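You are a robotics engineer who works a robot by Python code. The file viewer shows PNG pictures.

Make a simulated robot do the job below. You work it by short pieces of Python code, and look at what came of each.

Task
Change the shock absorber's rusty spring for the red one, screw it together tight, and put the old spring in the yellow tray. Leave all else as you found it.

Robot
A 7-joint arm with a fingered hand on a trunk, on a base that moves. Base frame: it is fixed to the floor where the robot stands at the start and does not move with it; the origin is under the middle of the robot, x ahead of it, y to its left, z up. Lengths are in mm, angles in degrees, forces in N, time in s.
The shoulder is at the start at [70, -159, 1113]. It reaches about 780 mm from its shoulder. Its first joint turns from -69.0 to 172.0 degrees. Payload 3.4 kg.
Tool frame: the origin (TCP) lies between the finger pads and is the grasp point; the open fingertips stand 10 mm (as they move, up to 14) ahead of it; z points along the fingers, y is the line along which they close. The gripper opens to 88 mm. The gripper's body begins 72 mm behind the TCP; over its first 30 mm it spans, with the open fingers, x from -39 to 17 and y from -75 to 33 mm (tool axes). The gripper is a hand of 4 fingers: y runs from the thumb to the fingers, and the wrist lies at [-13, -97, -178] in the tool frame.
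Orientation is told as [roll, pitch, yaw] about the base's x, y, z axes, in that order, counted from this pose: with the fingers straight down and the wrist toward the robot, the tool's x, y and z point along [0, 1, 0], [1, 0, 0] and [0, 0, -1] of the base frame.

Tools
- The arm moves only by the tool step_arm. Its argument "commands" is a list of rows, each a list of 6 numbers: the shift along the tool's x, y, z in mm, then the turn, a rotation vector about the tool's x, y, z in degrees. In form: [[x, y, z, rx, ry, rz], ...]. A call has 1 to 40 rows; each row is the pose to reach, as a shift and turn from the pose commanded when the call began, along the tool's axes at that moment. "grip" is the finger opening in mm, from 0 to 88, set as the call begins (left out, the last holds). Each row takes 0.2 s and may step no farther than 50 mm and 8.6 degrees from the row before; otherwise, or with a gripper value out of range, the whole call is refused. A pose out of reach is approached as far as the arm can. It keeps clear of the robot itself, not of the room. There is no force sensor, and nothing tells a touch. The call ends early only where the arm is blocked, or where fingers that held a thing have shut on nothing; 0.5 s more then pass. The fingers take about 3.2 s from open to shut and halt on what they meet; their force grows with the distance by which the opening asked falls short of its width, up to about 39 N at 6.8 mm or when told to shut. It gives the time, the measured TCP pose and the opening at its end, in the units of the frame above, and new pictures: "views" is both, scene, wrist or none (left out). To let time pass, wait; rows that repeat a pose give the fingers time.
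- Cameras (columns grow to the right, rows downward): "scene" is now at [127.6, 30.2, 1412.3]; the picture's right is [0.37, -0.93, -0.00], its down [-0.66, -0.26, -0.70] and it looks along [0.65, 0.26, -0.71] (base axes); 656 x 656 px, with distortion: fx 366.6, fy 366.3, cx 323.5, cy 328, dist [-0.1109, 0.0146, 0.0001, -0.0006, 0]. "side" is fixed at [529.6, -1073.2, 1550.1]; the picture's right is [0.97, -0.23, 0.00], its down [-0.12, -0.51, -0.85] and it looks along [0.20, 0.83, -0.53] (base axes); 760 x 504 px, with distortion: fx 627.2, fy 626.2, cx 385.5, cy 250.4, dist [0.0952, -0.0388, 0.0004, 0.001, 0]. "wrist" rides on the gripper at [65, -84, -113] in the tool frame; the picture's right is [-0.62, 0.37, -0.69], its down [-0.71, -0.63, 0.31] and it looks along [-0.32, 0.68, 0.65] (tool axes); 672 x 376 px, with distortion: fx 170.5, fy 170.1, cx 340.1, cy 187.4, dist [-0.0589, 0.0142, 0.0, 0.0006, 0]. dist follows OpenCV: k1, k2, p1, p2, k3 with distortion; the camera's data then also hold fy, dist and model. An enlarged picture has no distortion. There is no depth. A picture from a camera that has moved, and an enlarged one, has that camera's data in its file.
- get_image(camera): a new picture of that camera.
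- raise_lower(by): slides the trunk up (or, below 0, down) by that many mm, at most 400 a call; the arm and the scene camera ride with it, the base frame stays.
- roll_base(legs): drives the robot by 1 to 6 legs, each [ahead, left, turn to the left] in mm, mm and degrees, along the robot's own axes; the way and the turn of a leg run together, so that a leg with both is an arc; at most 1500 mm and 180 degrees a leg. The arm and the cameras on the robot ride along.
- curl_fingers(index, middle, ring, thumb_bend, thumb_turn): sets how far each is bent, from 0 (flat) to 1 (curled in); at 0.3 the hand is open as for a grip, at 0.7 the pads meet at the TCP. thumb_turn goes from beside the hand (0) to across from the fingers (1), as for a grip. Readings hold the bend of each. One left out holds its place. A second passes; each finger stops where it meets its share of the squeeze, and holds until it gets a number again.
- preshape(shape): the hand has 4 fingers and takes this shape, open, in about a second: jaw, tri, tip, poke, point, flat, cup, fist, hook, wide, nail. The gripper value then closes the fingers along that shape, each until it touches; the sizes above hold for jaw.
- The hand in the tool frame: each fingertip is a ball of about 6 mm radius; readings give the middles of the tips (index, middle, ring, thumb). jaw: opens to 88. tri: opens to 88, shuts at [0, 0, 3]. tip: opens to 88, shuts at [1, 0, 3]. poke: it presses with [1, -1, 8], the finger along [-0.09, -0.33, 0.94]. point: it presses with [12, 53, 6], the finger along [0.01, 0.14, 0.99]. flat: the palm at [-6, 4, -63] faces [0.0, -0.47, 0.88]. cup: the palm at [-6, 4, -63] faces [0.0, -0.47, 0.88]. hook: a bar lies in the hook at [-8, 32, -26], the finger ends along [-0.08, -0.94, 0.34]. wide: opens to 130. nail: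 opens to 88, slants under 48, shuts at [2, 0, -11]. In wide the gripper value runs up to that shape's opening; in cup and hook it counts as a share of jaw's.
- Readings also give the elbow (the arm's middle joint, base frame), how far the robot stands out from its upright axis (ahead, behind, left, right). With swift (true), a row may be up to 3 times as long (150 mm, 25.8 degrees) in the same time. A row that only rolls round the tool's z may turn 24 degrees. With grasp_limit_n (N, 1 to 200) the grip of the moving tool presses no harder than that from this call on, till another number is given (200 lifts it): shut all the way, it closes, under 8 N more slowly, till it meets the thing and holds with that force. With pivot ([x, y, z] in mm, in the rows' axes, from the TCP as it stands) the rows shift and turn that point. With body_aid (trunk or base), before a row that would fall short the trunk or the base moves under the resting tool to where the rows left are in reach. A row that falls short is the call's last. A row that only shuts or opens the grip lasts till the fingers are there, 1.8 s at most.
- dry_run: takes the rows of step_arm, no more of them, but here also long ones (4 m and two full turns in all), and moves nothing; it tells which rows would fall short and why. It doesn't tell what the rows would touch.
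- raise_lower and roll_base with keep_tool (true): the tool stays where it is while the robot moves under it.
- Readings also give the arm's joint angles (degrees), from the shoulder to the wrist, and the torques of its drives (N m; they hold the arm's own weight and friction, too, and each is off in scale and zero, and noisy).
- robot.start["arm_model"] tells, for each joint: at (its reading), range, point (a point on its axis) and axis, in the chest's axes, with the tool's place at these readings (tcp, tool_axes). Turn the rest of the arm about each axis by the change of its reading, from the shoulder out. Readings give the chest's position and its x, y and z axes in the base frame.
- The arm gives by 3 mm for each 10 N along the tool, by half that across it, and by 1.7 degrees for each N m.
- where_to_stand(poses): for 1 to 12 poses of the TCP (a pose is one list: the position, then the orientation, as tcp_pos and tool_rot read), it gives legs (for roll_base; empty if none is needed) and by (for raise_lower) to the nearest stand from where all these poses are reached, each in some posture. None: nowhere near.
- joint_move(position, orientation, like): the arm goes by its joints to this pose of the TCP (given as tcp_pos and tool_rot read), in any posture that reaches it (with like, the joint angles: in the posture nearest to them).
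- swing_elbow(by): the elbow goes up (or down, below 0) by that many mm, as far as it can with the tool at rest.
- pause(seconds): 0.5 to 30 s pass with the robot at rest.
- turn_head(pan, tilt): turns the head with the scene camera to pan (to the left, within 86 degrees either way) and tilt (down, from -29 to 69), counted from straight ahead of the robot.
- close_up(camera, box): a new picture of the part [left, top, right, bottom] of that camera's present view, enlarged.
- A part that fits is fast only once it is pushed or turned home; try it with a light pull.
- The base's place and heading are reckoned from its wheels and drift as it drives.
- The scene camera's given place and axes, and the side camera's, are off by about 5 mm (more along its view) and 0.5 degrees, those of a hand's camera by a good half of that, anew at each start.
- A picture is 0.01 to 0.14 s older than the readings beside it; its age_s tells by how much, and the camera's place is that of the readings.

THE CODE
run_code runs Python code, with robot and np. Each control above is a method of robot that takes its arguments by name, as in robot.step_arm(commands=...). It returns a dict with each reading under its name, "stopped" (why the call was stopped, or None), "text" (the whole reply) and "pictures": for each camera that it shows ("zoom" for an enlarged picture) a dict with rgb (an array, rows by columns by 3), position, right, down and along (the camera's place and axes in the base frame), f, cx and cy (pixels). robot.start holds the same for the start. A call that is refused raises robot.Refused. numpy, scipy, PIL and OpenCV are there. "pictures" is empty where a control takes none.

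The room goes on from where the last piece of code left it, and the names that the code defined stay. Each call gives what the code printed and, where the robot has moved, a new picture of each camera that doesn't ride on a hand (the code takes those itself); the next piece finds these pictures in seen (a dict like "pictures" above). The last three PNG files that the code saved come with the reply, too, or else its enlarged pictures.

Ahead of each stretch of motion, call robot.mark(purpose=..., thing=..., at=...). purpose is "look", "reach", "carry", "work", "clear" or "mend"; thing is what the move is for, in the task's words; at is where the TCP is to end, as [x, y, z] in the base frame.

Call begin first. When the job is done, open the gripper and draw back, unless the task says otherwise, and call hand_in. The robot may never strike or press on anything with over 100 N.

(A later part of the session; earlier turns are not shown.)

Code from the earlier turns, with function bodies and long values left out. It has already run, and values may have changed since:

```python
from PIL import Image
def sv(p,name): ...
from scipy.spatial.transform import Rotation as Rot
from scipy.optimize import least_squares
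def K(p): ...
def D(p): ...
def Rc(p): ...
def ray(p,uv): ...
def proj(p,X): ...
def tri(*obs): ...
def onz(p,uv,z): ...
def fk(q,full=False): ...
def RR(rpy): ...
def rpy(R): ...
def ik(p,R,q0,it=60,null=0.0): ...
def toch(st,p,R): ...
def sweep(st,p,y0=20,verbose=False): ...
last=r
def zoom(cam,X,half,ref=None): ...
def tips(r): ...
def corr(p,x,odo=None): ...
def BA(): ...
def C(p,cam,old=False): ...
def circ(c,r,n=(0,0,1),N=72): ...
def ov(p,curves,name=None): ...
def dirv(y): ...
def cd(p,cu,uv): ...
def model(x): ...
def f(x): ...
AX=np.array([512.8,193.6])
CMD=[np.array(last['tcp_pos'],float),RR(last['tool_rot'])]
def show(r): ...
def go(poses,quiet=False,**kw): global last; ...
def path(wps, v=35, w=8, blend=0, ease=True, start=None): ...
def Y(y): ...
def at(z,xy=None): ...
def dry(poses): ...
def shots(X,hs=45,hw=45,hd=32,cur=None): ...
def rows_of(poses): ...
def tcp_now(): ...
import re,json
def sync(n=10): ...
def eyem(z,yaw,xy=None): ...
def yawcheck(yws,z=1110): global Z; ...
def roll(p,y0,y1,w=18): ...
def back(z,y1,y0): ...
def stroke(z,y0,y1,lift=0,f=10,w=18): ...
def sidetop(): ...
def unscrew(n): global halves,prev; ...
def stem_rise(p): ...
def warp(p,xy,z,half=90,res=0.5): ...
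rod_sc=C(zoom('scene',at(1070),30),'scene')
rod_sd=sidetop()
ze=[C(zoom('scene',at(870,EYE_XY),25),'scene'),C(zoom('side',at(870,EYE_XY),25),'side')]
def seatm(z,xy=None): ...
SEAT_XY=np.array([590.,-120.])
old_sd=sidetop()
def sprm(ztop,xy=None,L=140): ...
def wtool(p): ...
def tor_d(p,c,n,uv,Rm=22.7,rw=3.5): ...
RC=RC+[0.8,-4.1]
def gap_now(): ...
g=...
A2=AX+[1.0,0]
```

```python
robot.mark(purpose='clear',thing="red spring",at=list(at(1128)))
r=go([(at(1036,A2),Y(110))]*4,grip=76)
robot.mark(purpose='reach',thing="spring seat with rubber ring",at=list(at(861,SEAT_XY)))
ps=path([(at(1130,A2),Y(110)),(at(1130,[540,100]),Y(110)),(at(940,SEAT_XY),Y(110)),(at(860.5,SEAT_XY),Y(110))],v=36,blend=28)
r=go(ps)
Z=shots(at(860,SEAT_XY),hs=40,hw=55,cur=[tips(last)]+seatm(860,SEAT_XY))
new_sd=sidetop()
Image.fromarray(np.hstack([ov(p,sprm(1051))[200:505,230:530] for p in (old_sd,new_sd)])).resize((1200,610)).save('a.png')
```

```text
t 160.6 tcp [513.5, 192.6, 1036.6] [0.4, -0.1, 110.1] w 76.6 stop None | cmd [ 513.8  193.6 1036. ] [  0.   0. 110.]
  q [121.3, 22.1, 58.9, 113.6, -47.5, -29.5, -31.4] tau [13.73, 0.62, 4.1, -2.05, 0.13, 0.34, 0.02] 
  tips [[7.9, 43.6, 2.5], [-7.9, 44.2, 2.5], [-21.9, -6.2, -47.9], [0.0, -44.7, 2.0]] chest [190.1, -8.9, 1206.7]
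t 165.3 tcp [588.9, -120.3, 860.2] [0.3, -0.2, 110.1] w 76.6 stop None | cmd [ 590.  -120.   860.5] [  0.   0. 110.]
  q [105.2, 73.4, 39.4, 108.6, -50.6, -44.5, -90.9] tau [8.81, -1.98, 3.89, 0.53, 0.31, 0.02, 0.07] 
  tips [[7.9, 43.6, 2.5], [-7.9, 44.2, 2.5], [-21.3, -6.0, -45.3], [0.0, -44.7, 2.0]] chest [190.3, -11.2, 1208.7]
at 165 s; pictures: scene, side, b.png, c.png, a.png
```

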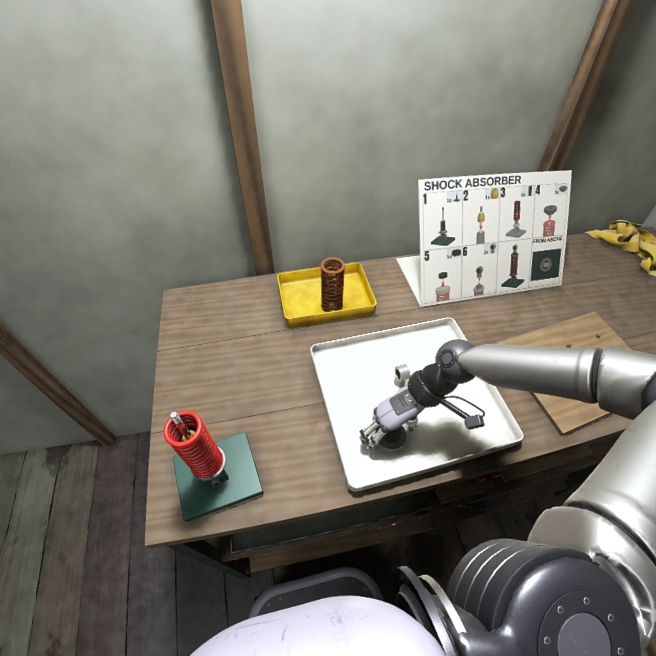

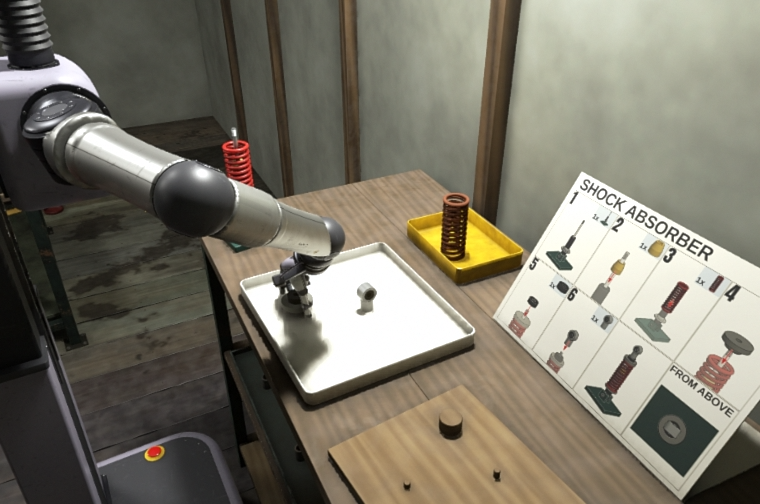

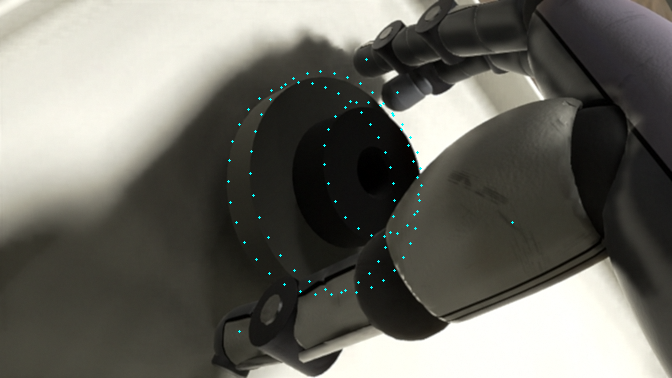

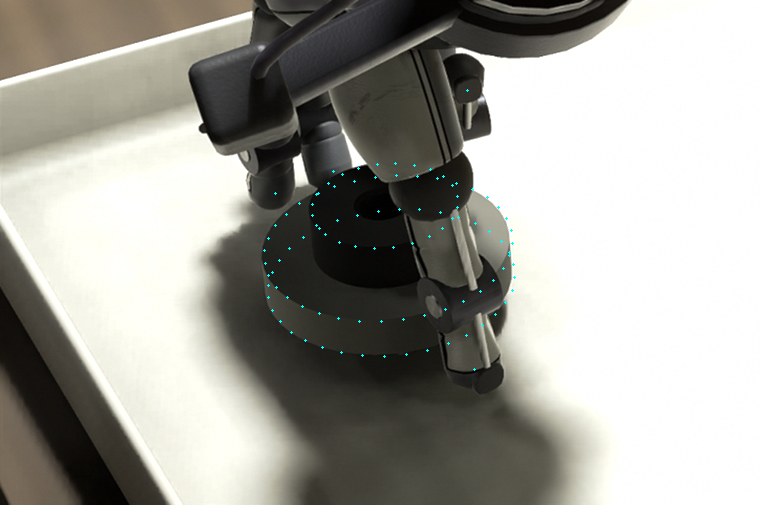

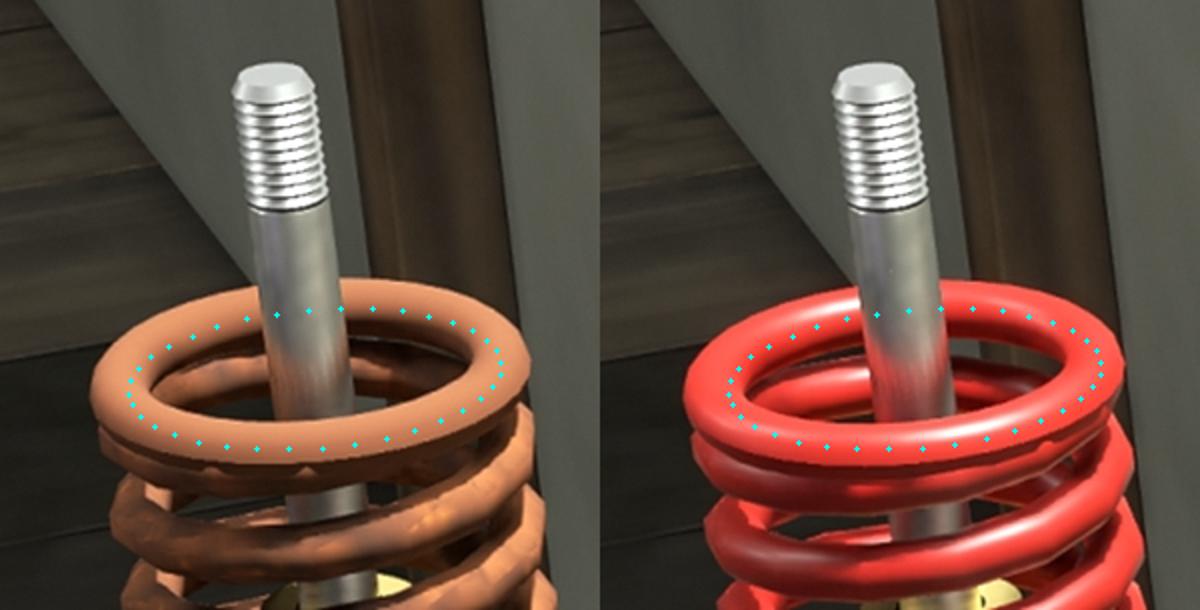

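```python
r=go([(at(862.5,SEAT_XY+[-0.4,-0.4]),Y(110))]*8,grip=0,grasp_limit_n=12)
Z=shots(at(860,SEAT_XY),hs=35,hw=50,cur=[tips(last)]+seatm(860,SEAT_XY))
if 48<r['width']<52.5 and abs(r['fingertips'][3][0])<3:
    robot.mark(purpose='carry',thing="spring seat with rubber ring (onto the rod)",at=list(at(1057)))
    ps=path([(at(940,SEAT_XY),Y(110)),(at(1122,[535,105]),Y(110)),(at(1120),Y(110)),(at(1111),Y(110))],v=28,blend=30)
    r=go(ps)
    Z=shots(at(1095),hs=50,hw=50,cur=seatm(1109))
```

```text
t 167.4 tcp [589.1, -120.0, 864.0] [0.3, -0.2, 110.1] w 49.5 stop None | cmd [ 589.6 -120.4  862.5] [  0.   0. 110.]
  q [105.6, 73.6, 39.3, 108.9, -50.9, -44.7, -90.4] tau [9.57, -1.77, 3.81, 0.95, 0.27, -0.08, 0.03] 
  tips [[7.0, 31.6, 3.3], [-7.0, 31.2, 3.2], [-21.3, -6.1, -51.4], [1.2, -32.2, 1.9]] chest [190.4, -11.2, 1208.7]
t 171.8 tcp [513.5, 195.3, 1111.5] [0.2, -0.1, 110.0] w 49.1 stop None | cmd [ 512.8  193.6 1111. ] [  0.   0. 110.]
  q [126.6, 24.8, 66.8, 111.1, -42.0, -40.2, -30.0] tau [13.16, 0.89, 4.16, -2.73, 0.17, 0.49, 0.01] 
  tips [[7.0, 31.6, 3.3], [-7.0, 31.2, 3.2], [-22.4, -4.5, -54.7], [1.2, -32.2, 1.9]] chest [191.6, -9.5, 1208.3]
at 172 s; pictures: scene, side, a.png, b.png, c.png
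```

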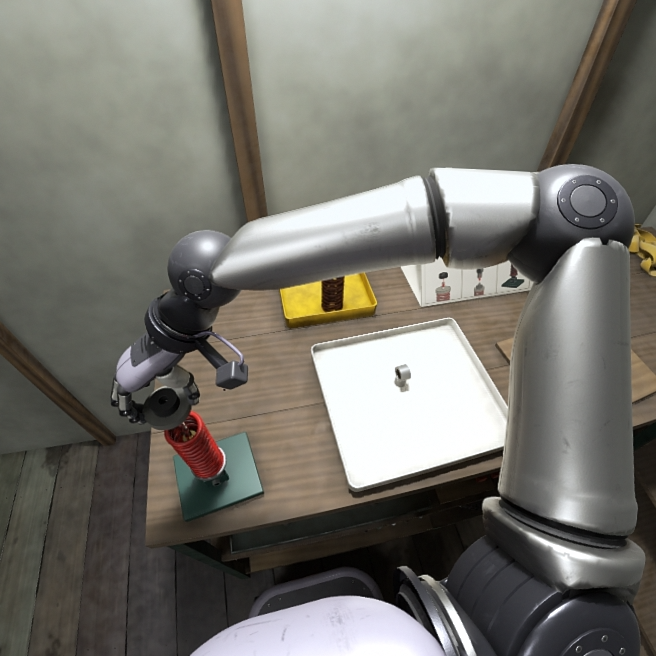

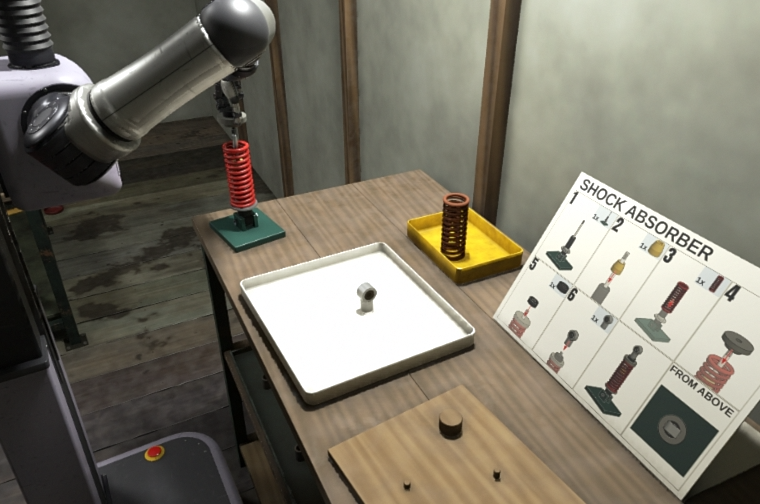

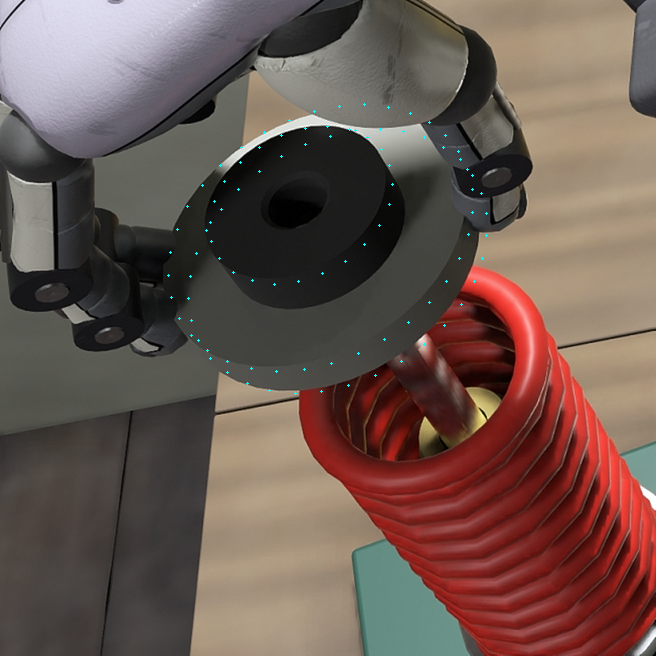

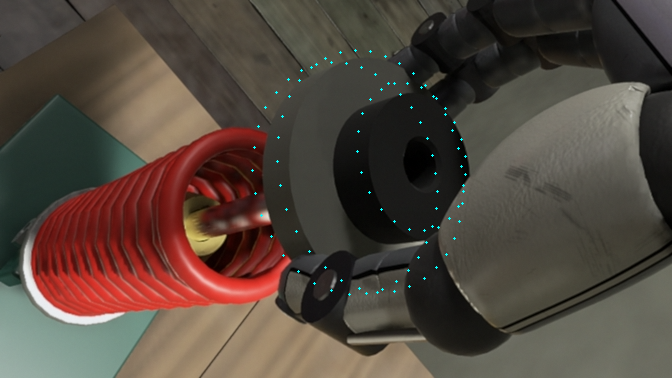

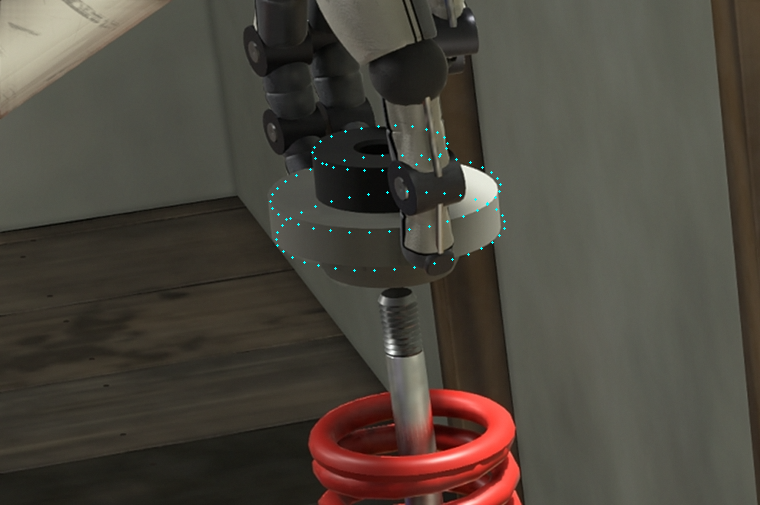

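```python
from scipy.ndimage import map_coordinates,gaussian_filter
def snap(p,uv,nrm,R=5):
    g=np.sqrt(p['rgb'].astype(float));t=np.arange(-R,R+.01,.25);tan=np.array([-nrm[1],nrm[0]])
    prof=np.mean([[map_coordinates(g[...,c],[uv[1]+t*nrm[1]+k*tan[1],uv[0]+t*nrm[0]+k*tan[0]],order=1) for c in range(3)] for k in (-3,-1.5,0,1.5,3)],0)
    d=np.abs(gaussian_filter(prof,(0,3),order=(0,1),mode='nearest')).sum(0);i=np.argmax(d);return np.array(uv)+t[i]*nrm
def fit(modelf,x0,E,prior=None,R=5):
    def f(x,E):
        m=modelf(x);return [cd(p,m[k],np.array(uv,float)) for p,k,L in E for uv in L]+(list(prior(x)) if prior else [])
    s=least_squares(f,x0,args=(E,),loss='soft_l1');m=modelf(s.x);E2=[]
    for p,k,L in E:
        P=proj(p,m[k]);L2=[]
        for uv in L:
            i=np.argmin(((P-uv)**2).sum(1));t=P[(i+1)%len(P)]-P[i-1];t/=np.linalg.norm(t)
            L2.append(snap(p,uv,np.array([-t[1],t[0]]),R))
        E2.append((p,k,L2))
    s=least_squares(f,s.x,args=(E2,),loss='soft_l1');print(s.x,'res',np.round(s.fun,1));return s.x
def seatf(x):
    c=np.array(x[:3]);n=np.array([np.tan(np.radians(x[3])),np.tan(np.radians(x[4])),1]);n/=np.linalg.norm(n);o=np.array([x[5],x[6],0])
    return dict(s=circ(c+5*n,29,n),sb=circ(c-5*n,29,n),rt=circ(c+o+17*n,17,n),rb=circ(c+o+5*n,17,n))
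E=[(Z[0],'s',[(163,275),(300,116),(260,366),(220,165),(186,205)]),(Z[0],'sb',[(280,390),(420,338),(466,277),(350,379)]),(Z[0],'rt',[(205,215),(320,125),(385,190),(275,279),(260,144)]),(Z[0],'rb',[(290,309),(404,215),(365,281)]),
(Z[2],'s',[(269,203),(499,190),(370,228),(480,171),(295,177),(320,226)]),(Z[2],'sb',[(370,266),(300,260),(480,244)]),(Z[2],'rt',[(365,129),(314,155)]),(Z[2],'rb',[(360,212)])]
xs=fit(seatf,[512.8,193.6,1109,0,0,0,0],E)
ov(Z[0],list(seatf(xs).values()),'a.png')
rodc=[circ(at(1088),3.7,N=16),circ(at(1086),5,N=16),circ(at(1070),5,N=16),circ(at(1050),5,N=16)]
ov(rod_sc,rodc+seatm(1056),'b.png');Image.fromarray(ov(Z[2],rodc+list(seatf(xs).values()))[110:450,230:560]).resize((990,1020)).save('c.png')
```

```text
[ 512.75  194.95 1108.74    2.63    1.16    0.06   -0.16] res [-0.7  0.2 -0.8 -0.2 -0.4 -1.2 -1.  -1.3 -0.7 -0.7 -0.6 -0.1 -0.6 -0.6
 -0.7 -0.4 -0.7  5.  -3.8  0.3 -0.7  0.5  0.9  0.5  1.  -1.7  0.2  6.8
  0.1]
at 172 s; pictures: a.png, b.png, c.png
```

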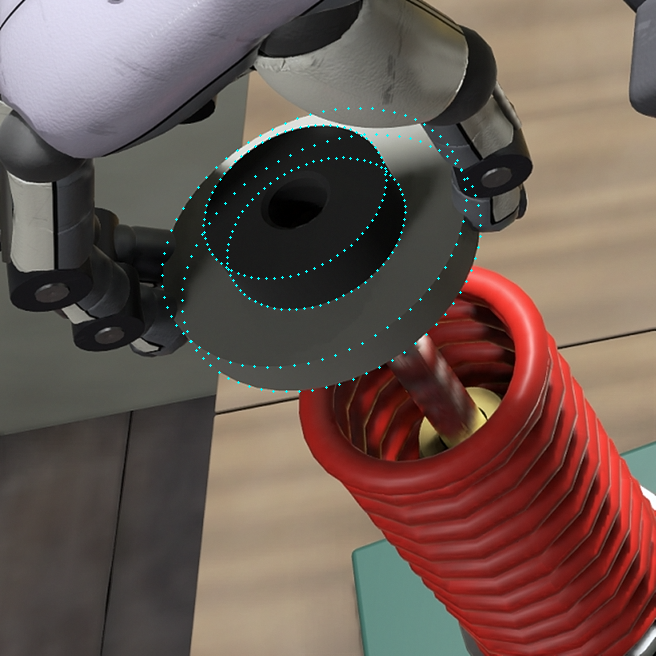

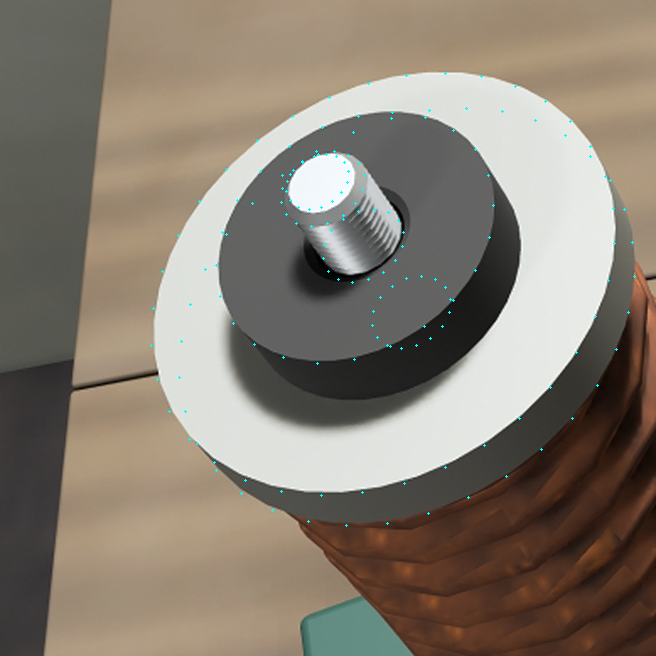

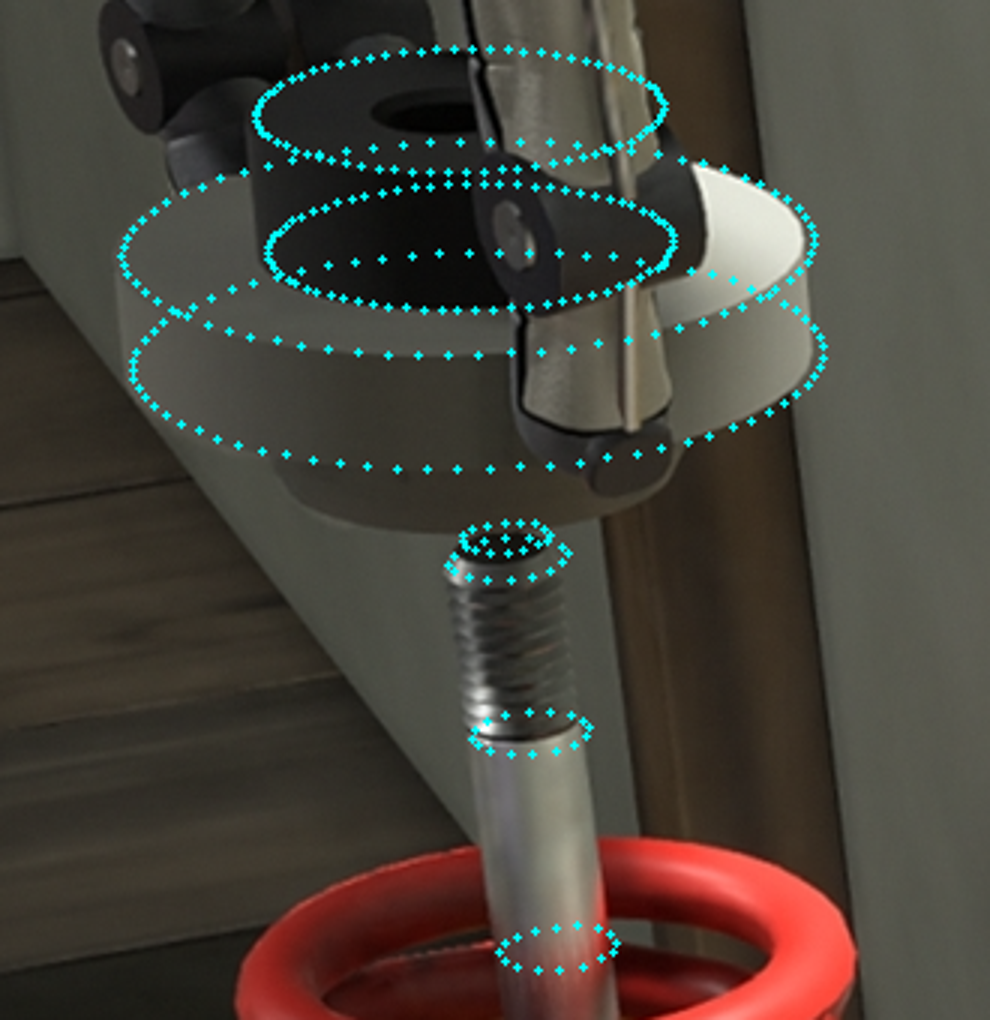

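```python
RT=Rot.from_rotvec([0.6,-1.5,0],degrees=True).as_matrix()@Y(110)
A3=AX+[0.1,-1.0]
r=go([(at(z,A3),RT) for z in (1109,1106,1103,1100,1096,1092)])
Z=shots(at(1080),hs=50,hw=50,cur=seatm(1090))
```

```text
t 173.6 tcp [514.1, 192.8, 1093.2] [-1.3, -0.1, 110.0] w 49.1 stop None | cmd [ 512.9  192.6 1092. ] [ -1.6  -0.1 110. ]
  q [126.5, 24.7, 64.2, 113.5, -44.7, -36.0, -29.7] tau [12.75, 0.23, 4.08, -3.36, 0.13, 0.52, 0.04] 
  tips [[7.0, 31.6, 3.3], [-7.0, 31.2, 3.2], [-22.4, -4.5, -54.7], [1.2, -32.2, 1.9]] chest [191.6, -9.6, 1208.3]
at 174 s; pictures: scene, side, a.png, b.png, c.png
```

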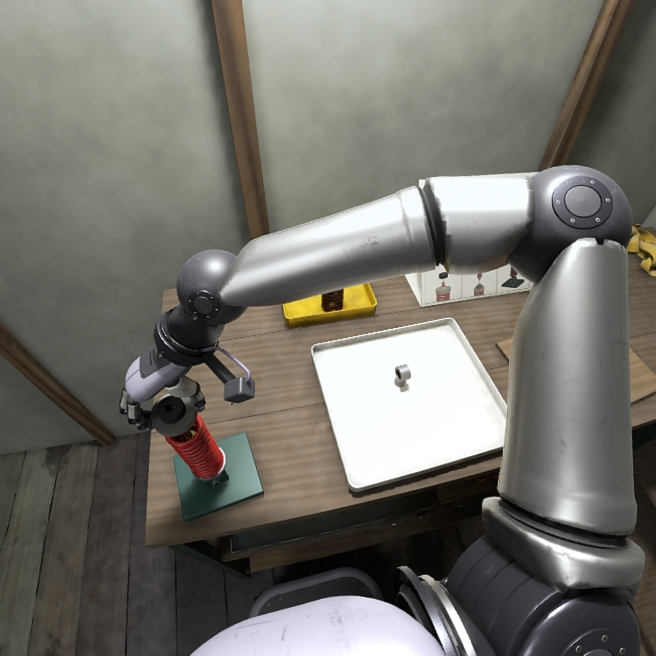

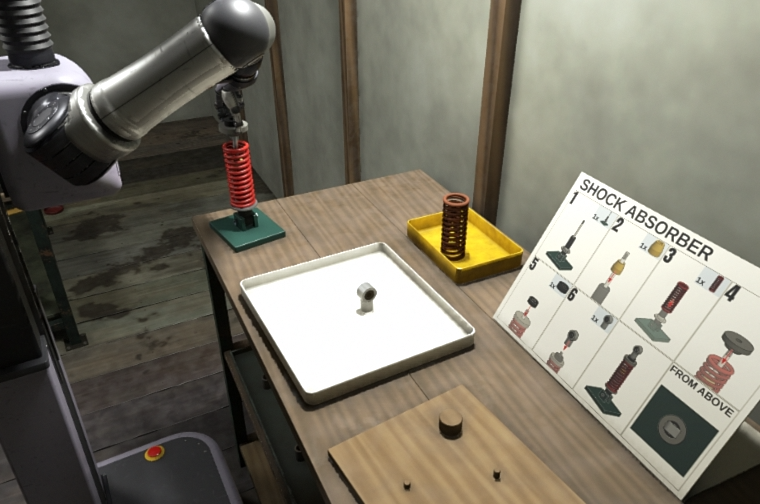

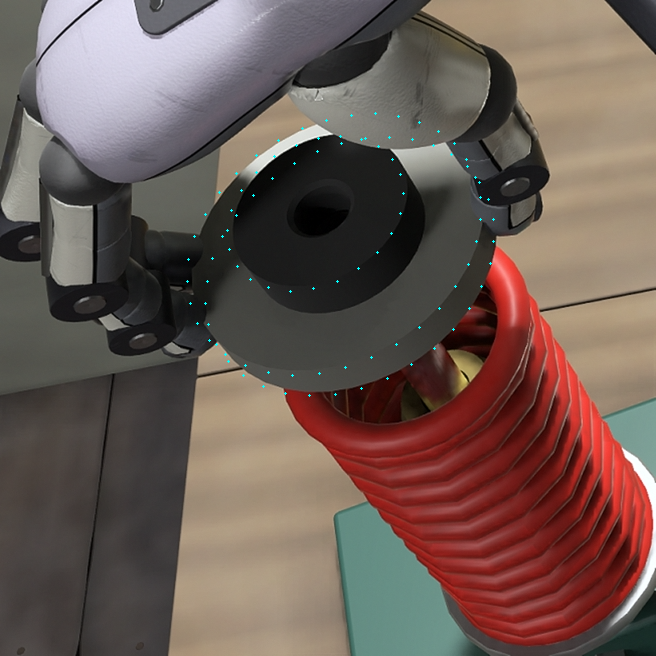

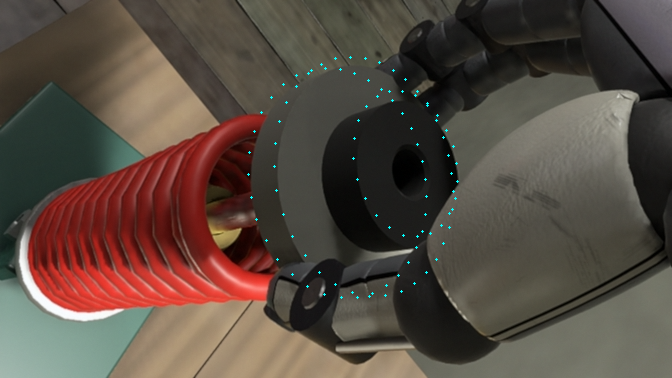

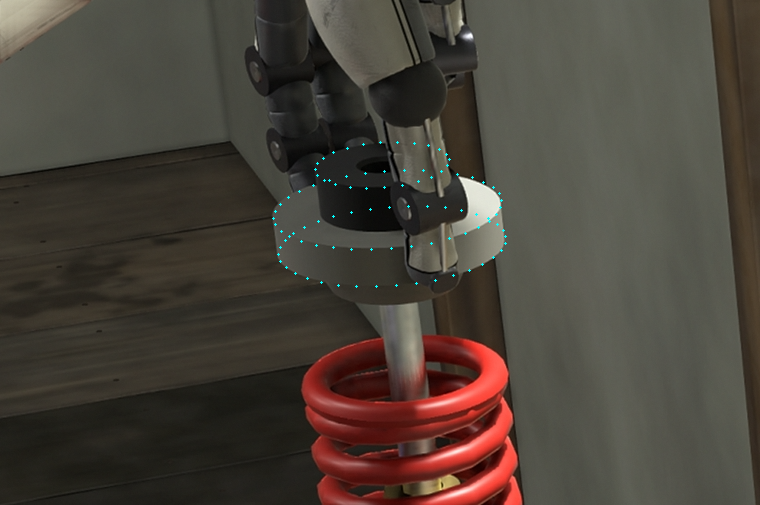

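```python
A3=AX+[0,-0.5]
r=go([(at(z,A3),RT) for z in (1089,1086,1083.5,1081,1078,1075)])
Z=shots(at(1075),hs=45,hw=50,cur=seatm(1073))
```

```text
t 175.6 tcp [512.6, 192.4, 1074.3] [-1.3, -0.1, 110.0] w 50.2 stop None | cmd [ 512.8  193.1 1075. ] [ -1.6  -0.1 110. ]
  q [125.4, 23.9, 62.3, 114.3, -46.1, -33.3, -29.7] tau [13.82, 0.39, 4.05, -2.68, 0.15, 0.32, 0.04] 
  tips [[6.6, 30.4, 3.6], [-8.4, 31.2, 3.7], [-22.4, -4.5, -54.7], [0.4, -33.2, 3.4]] chest [191.6, -9.4, 1208.3]
at 176 s; pictures: scene, side, a.png, b.png, c.png
```

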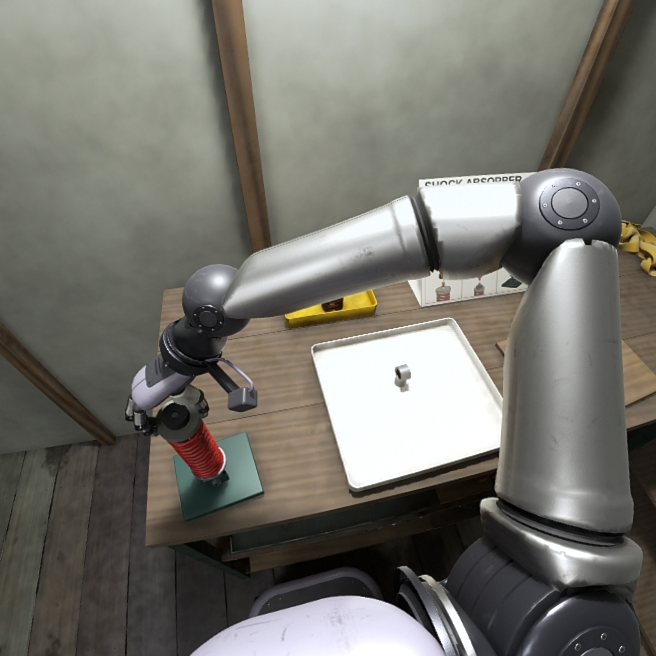

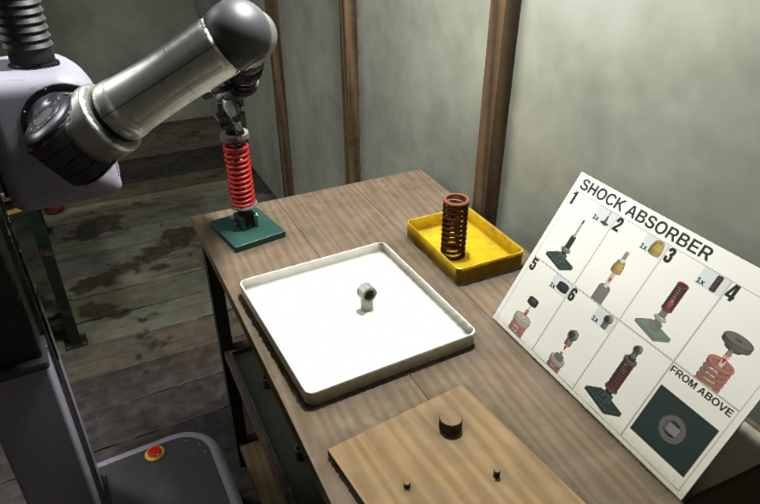

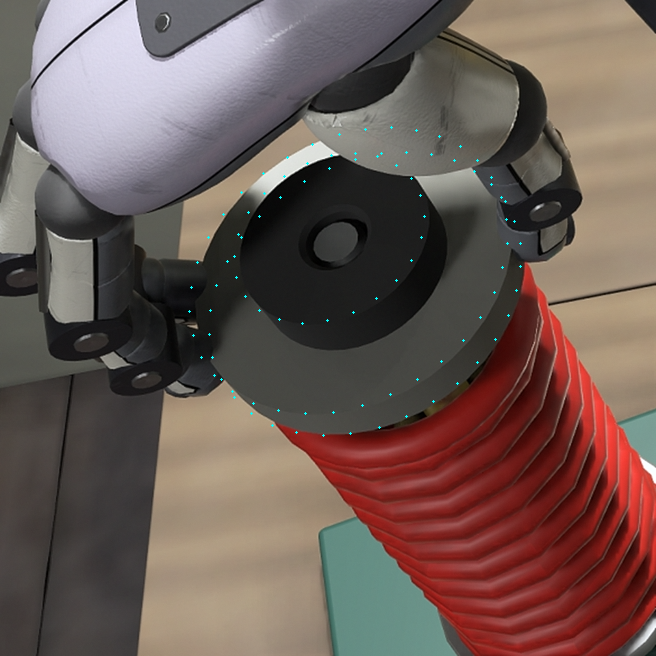

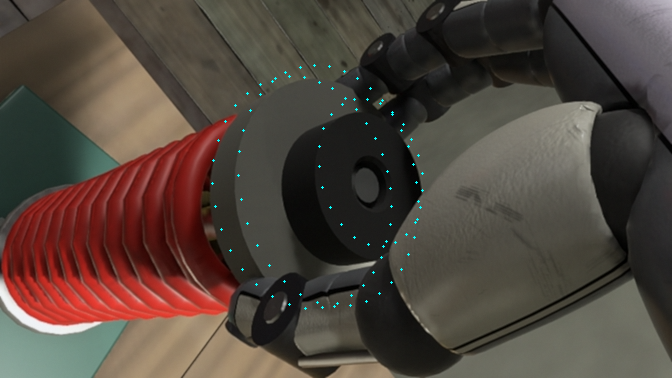

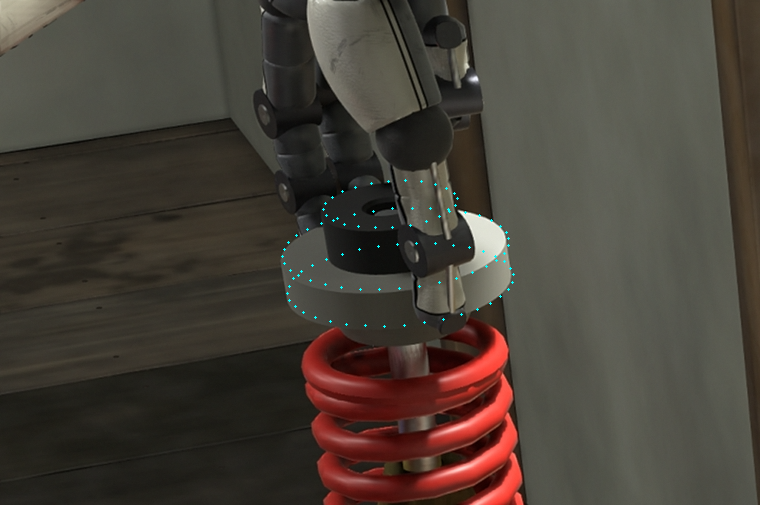

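```python
r=go([(at(z,A3),RT) for z in (1072,1068,1064,1061,1058,1056)])
Z=shots(at(1062),hs=45,hw=50,cur=seatm(1056))
Image.fromarray(np.hstack([ov(p,seatm(1056))[200:505,230:530] for p in (rod_sd,sidetop())])).resize((1200,610)).save('c.png')
```

```text
t 177.1 tcp [512.9, 193.1, 1058.6] [-1.4, -0.1, 110.0] w 49.6 stop None | cmd [ 512.8  193.1 1056. ] [ -1.6  -0.1 110. ]
  q [124.3, 23.0, 60.3, 114.8, -47.6, -30.5, -29.7] tau [10.78, -0.45, 2.62, -1.0, 0.02, -0.16, 0.03] 
  tips [[6.6, 30.4, 3.6], [-8.4, 31.2, 3.7], [-22.4, -4.5, -54.7], [0.4, -33.2, 3.4]] chest [191.3, -9.5, 1208.4]
at 177 s; pictures: scene, side, a.png, b.png, c.png
```

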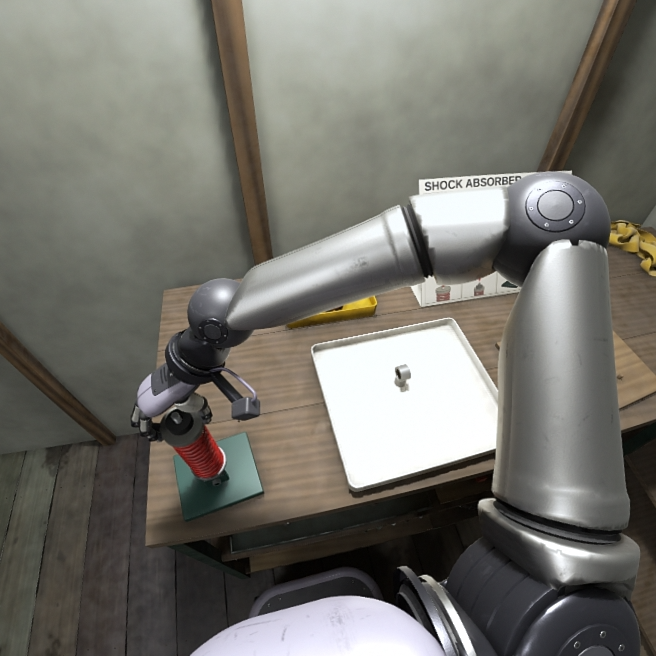

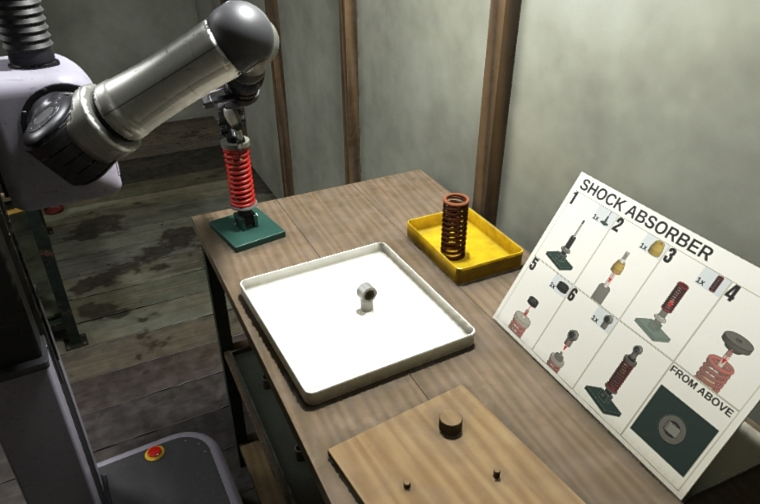

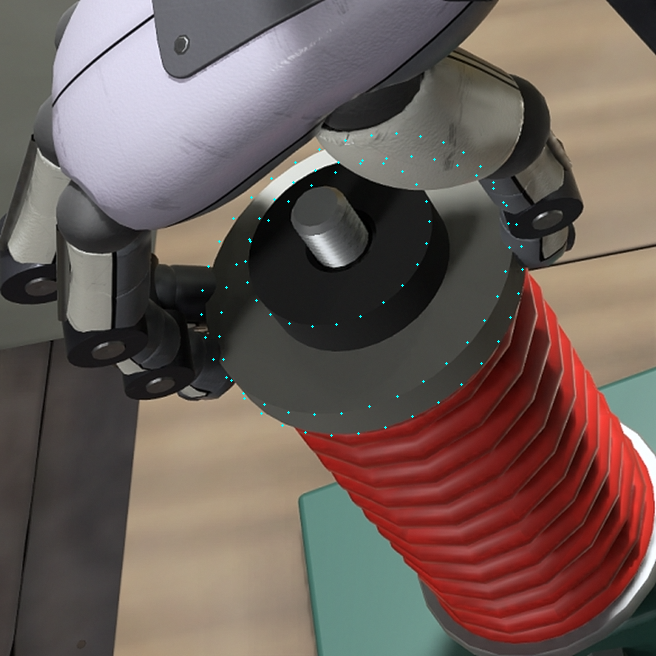

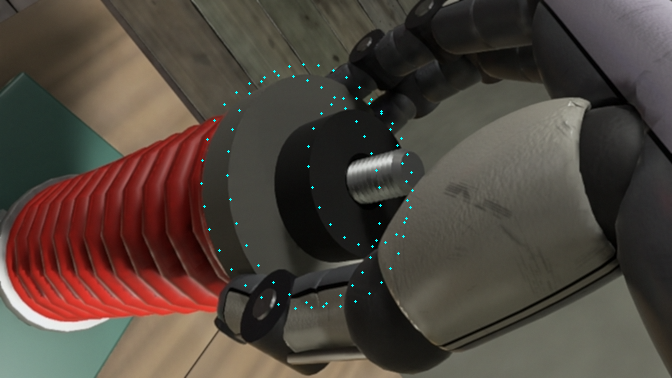

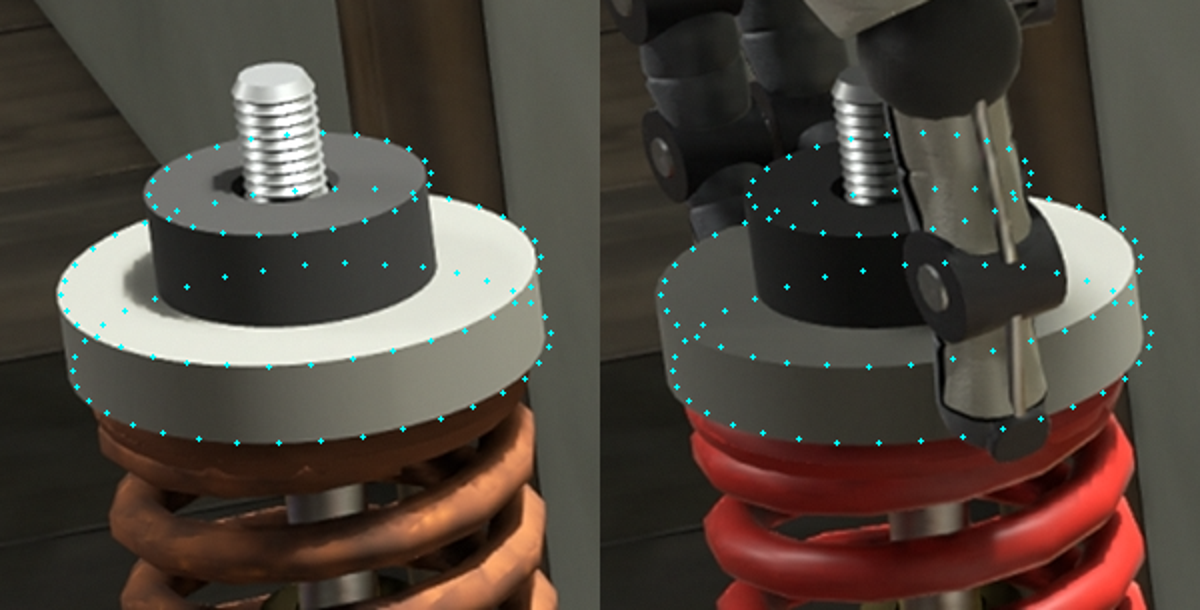

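```python
def eyef(x):
    c=np.array(x[:3]);tx,ty=(x[4],x[5]) if len(x)>4 else (0,0)
    Rt=Rot.from_rotvec([-ty,tx,0],degrees=True).as_matrix();d=Rt@dirv(x[3]);n=Rt[:,2]
    return dict(f=circ(c-10*d,16,d),b=circ(c+10*d,16,d),st=circ(c-37*n,12,n))
E=[(ze[0],'b',[(245,205),(265,165),(338,310),(318,361)]),(ze[0],'f',[(380,133),(454,280),(432,190)]),(ze[0],'st',[(238,365),(315,433),(265,415)]),
(ze[1],'f',[(494,212),(444,167),(345,272),(465,282)]),(ze[1],'b',[(287,215),(389,113),(320,145)]),(ze[1],'st',[(394,418),(345,405),(445,400)])]
xe=fit(eyef,[715,-153,882,110],E,R=3)
EC=xe[:2]+[0,1.0];print(EC)
robot.mark(purpose='clear',thing="spring seat with rubber ring",at=list(at(1128)))
r=go([(at(1057.5,A3),RT)]*3,grip=76)
robot.mark(purpose='reach',thing="shock absorber's top eye",at=list(at(883,EC)))
r=go(path([(at(1128),Y(110)),(at(1128,[550,105]),Y(110)),(at(965,EC),Y(xe[3]))],v=38,blend=28))
r=go(path([(at(882.5,EC),Y(xe[3]))],v=22),grip=44)
Z=shots(at(875,EC),hs=35,hw=50,cur=[tips(last)]+[c[::3] for c in eyef(xe).values()])
```

```text
[ 714.51 -152.21  882.83  108.9 ] res [ 0.1 -0.2  0.2 -0.4 -0.6 -0.7 -0.3 -0.8 -0.7 -0.5  1.1  0.7  0.2  0.4
 -0.3  0.8  0.5 -0.2 -1.8 -0.2]
[ 714.51 -151.21]
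t 178.2 tcp [513.2, 191.3, 1057.2] [-1.3, -0.1, 110.0] w 75.9 stop None | cmd [ 512.8  193.1 1057.5] [ -1.6  -0.1 110. ]
  q [124.3, 23.1, 60.2, 114.9, -47.6, -30.5, -29.7] tau [13.22, 0.67, 3.94, -2.34, 0.12, 0.34, 0.03] 
  tips [[6.9, 44.0, 3.1], [-7.8, 43.7, 2.9], [-20.2, -6.6, -50.2], [0.4, -45.2, 3.1]] chest [191.5, -9.6, 1208.3]
t 181.9 tcp [713.0, -152.4, 965.6] [0.2, 0.2, 109.1] w 76.3 stop None | cmd [ 714.5 -151.2  965. ] [  0.    0.  108.9]
  q [107.1, 64.9, 54.2, 81.3, -40.3, -70.3, -94.6] tau [12.29, -2.41, 4.24, -0.9, 0.29, -0.01, 0.05] 
  tips [[6.9, 44.0, 3.1], [-7.8, 43.7, 2.9], [-20.0, -5.9, -46.4], [0.4, -44.2, 1.7]] chest [191.0, -10.8, 1207.2]
t 183.4 tcp [714.3, -153.0, 884.0] [0.2, 0.2, 109.0] w 44.0 stop None | cmd [ 714.5 -151.2  882.5] [  0.    0.  108.9]
  q [95.2, 59.9, 53.0, 74.5, -35.3, -62.5, -104.4] tau [12.81, -1.11, 3.91, -1.13, 0.35, -0.09, -0.01] 
  tips [[6.5, 27.0, 3.3], [-7.8, 27.9, 3.1], [-21.5, -4.5, -47.0], [0.1, -28.8, 3.9]] chest [191.2, -10.8, 1207.2]
at 183 s; pictures: scene, side, a.png, b.png, c.png
```

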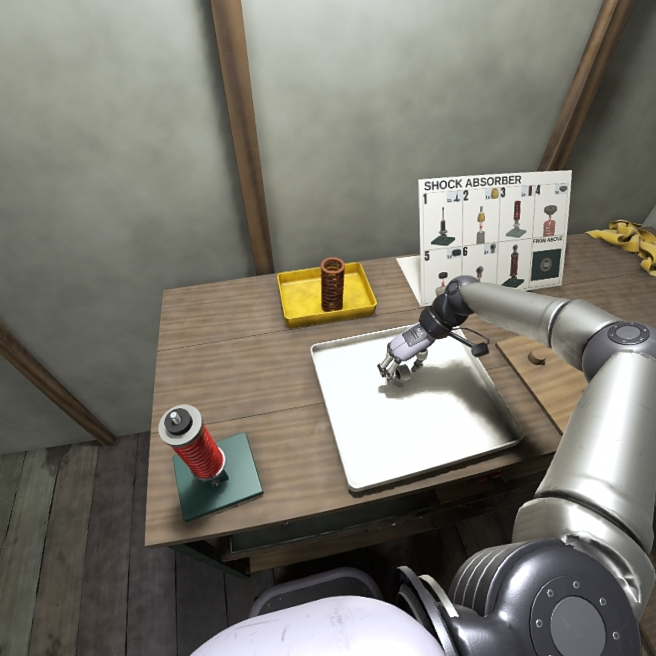

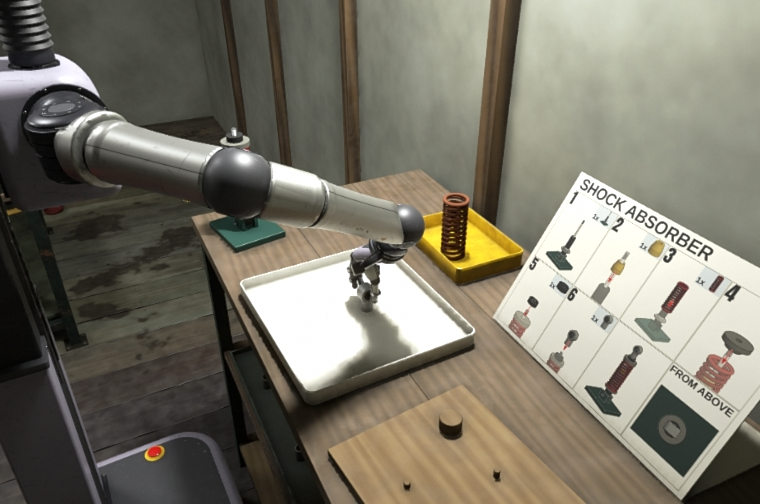

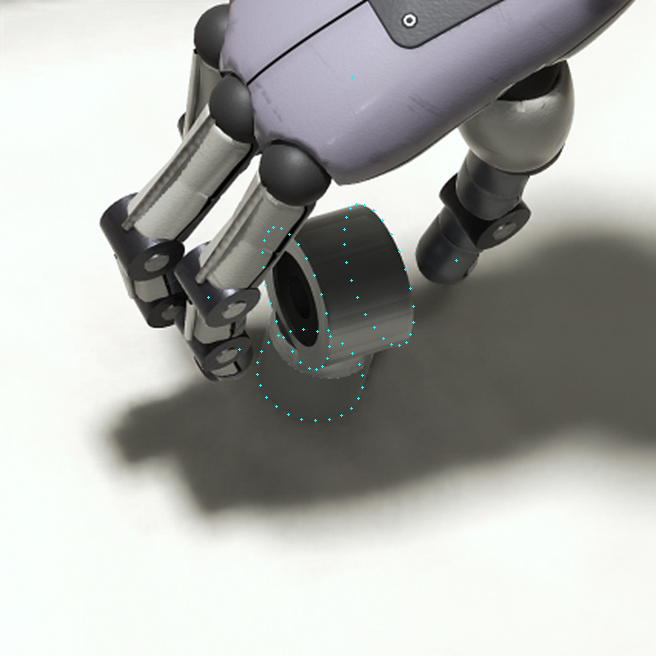

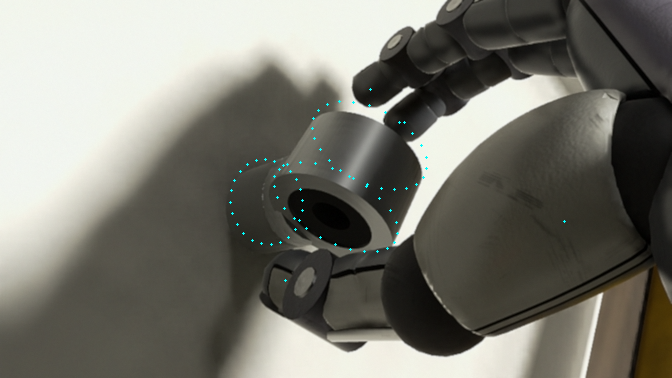

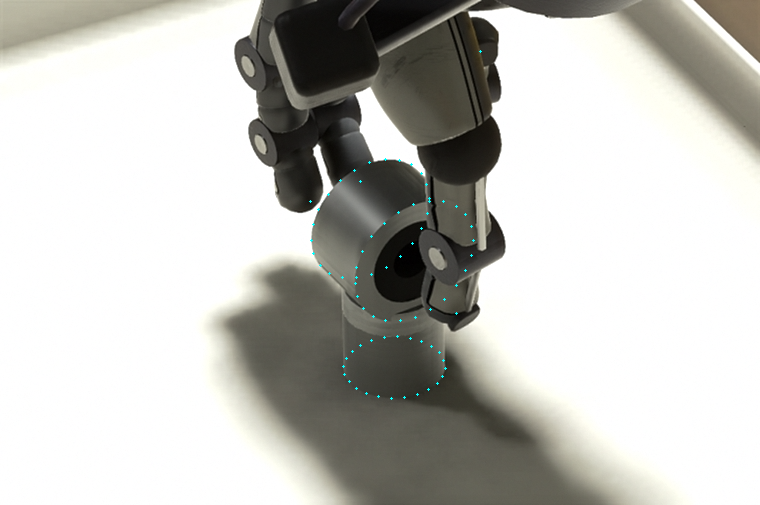

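```python
EC2=EC+[1,0]
r=go([(at(882.5,EC2),Y(xe[3]))]*9,grip=0,grasp_limit_n=10)
if r['width']>16: r=go([(at(882.5,EC2),Y(xe[3]))],grip=0)
Z=shots(at(875,EC),hs=35,hw=50)
if 10<r['width']<16.5:
    robot.mark(purpose='carry',thing="shock absorber's top eye (onto the rod)",at=list(at(1118)))
    ps=path([(at(950,EC2),Y(xe[3])),(at(1150,[555,105]),Y(170)),(at(1150),Y(200)),(at(1133),Y(200))],v=36,blend=25)
    r=go(ps)
    Z=shots(at(1105),hs=45,hw=45,cur=eyem(1131,200)+rodc[:2])
```

```text
t 186.8 tcp [714.2, -152.1, 883.2] [0.2, 0.2, 109.1] w 11.4 stop None | cmd [ 715.5 -151.2  882.5] [  0.    0.  108.9]
  q [95.0, 59.7, 53.1, 74.3, -35.2, -62.5, -104.5] tau [13.6, -0.63, 3.89, -0.86, 0.35, -0.09, 0.02] 
  tips [[7.5, 10.3, 4.1], [-8.2, 10.7, 2.8], [-21.2, -3.7, -54.9], [-0.4, -14.2, 1.6]] chest [191.1, -10.9, 1207.2]
t 191.0 tcp [513.0, 193.6, 1134.3] [0.0, -0.3, -160.0] w 9.1 stop None | cmd [ 512.8  193.6 1133. ] [   0.    0. -160.]
  q [113.1, 0.2, 78.7, 71.8, -30.6, -103.2, -112.8] tau [15.26, 1.17, 3.88, -2.54, 0.35, -0.19, 0.0] 
  tips [[7.5, 10.3, 4.1], [-8.2, 10.7, 2.8], [-21.2, -3.7, -54.9], [0.3, -13.0, 2.6]] chest [191.3, -10.0, 1208.1]
at 191 s; pictures: scene, side, a.png, b.png, c.png
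```

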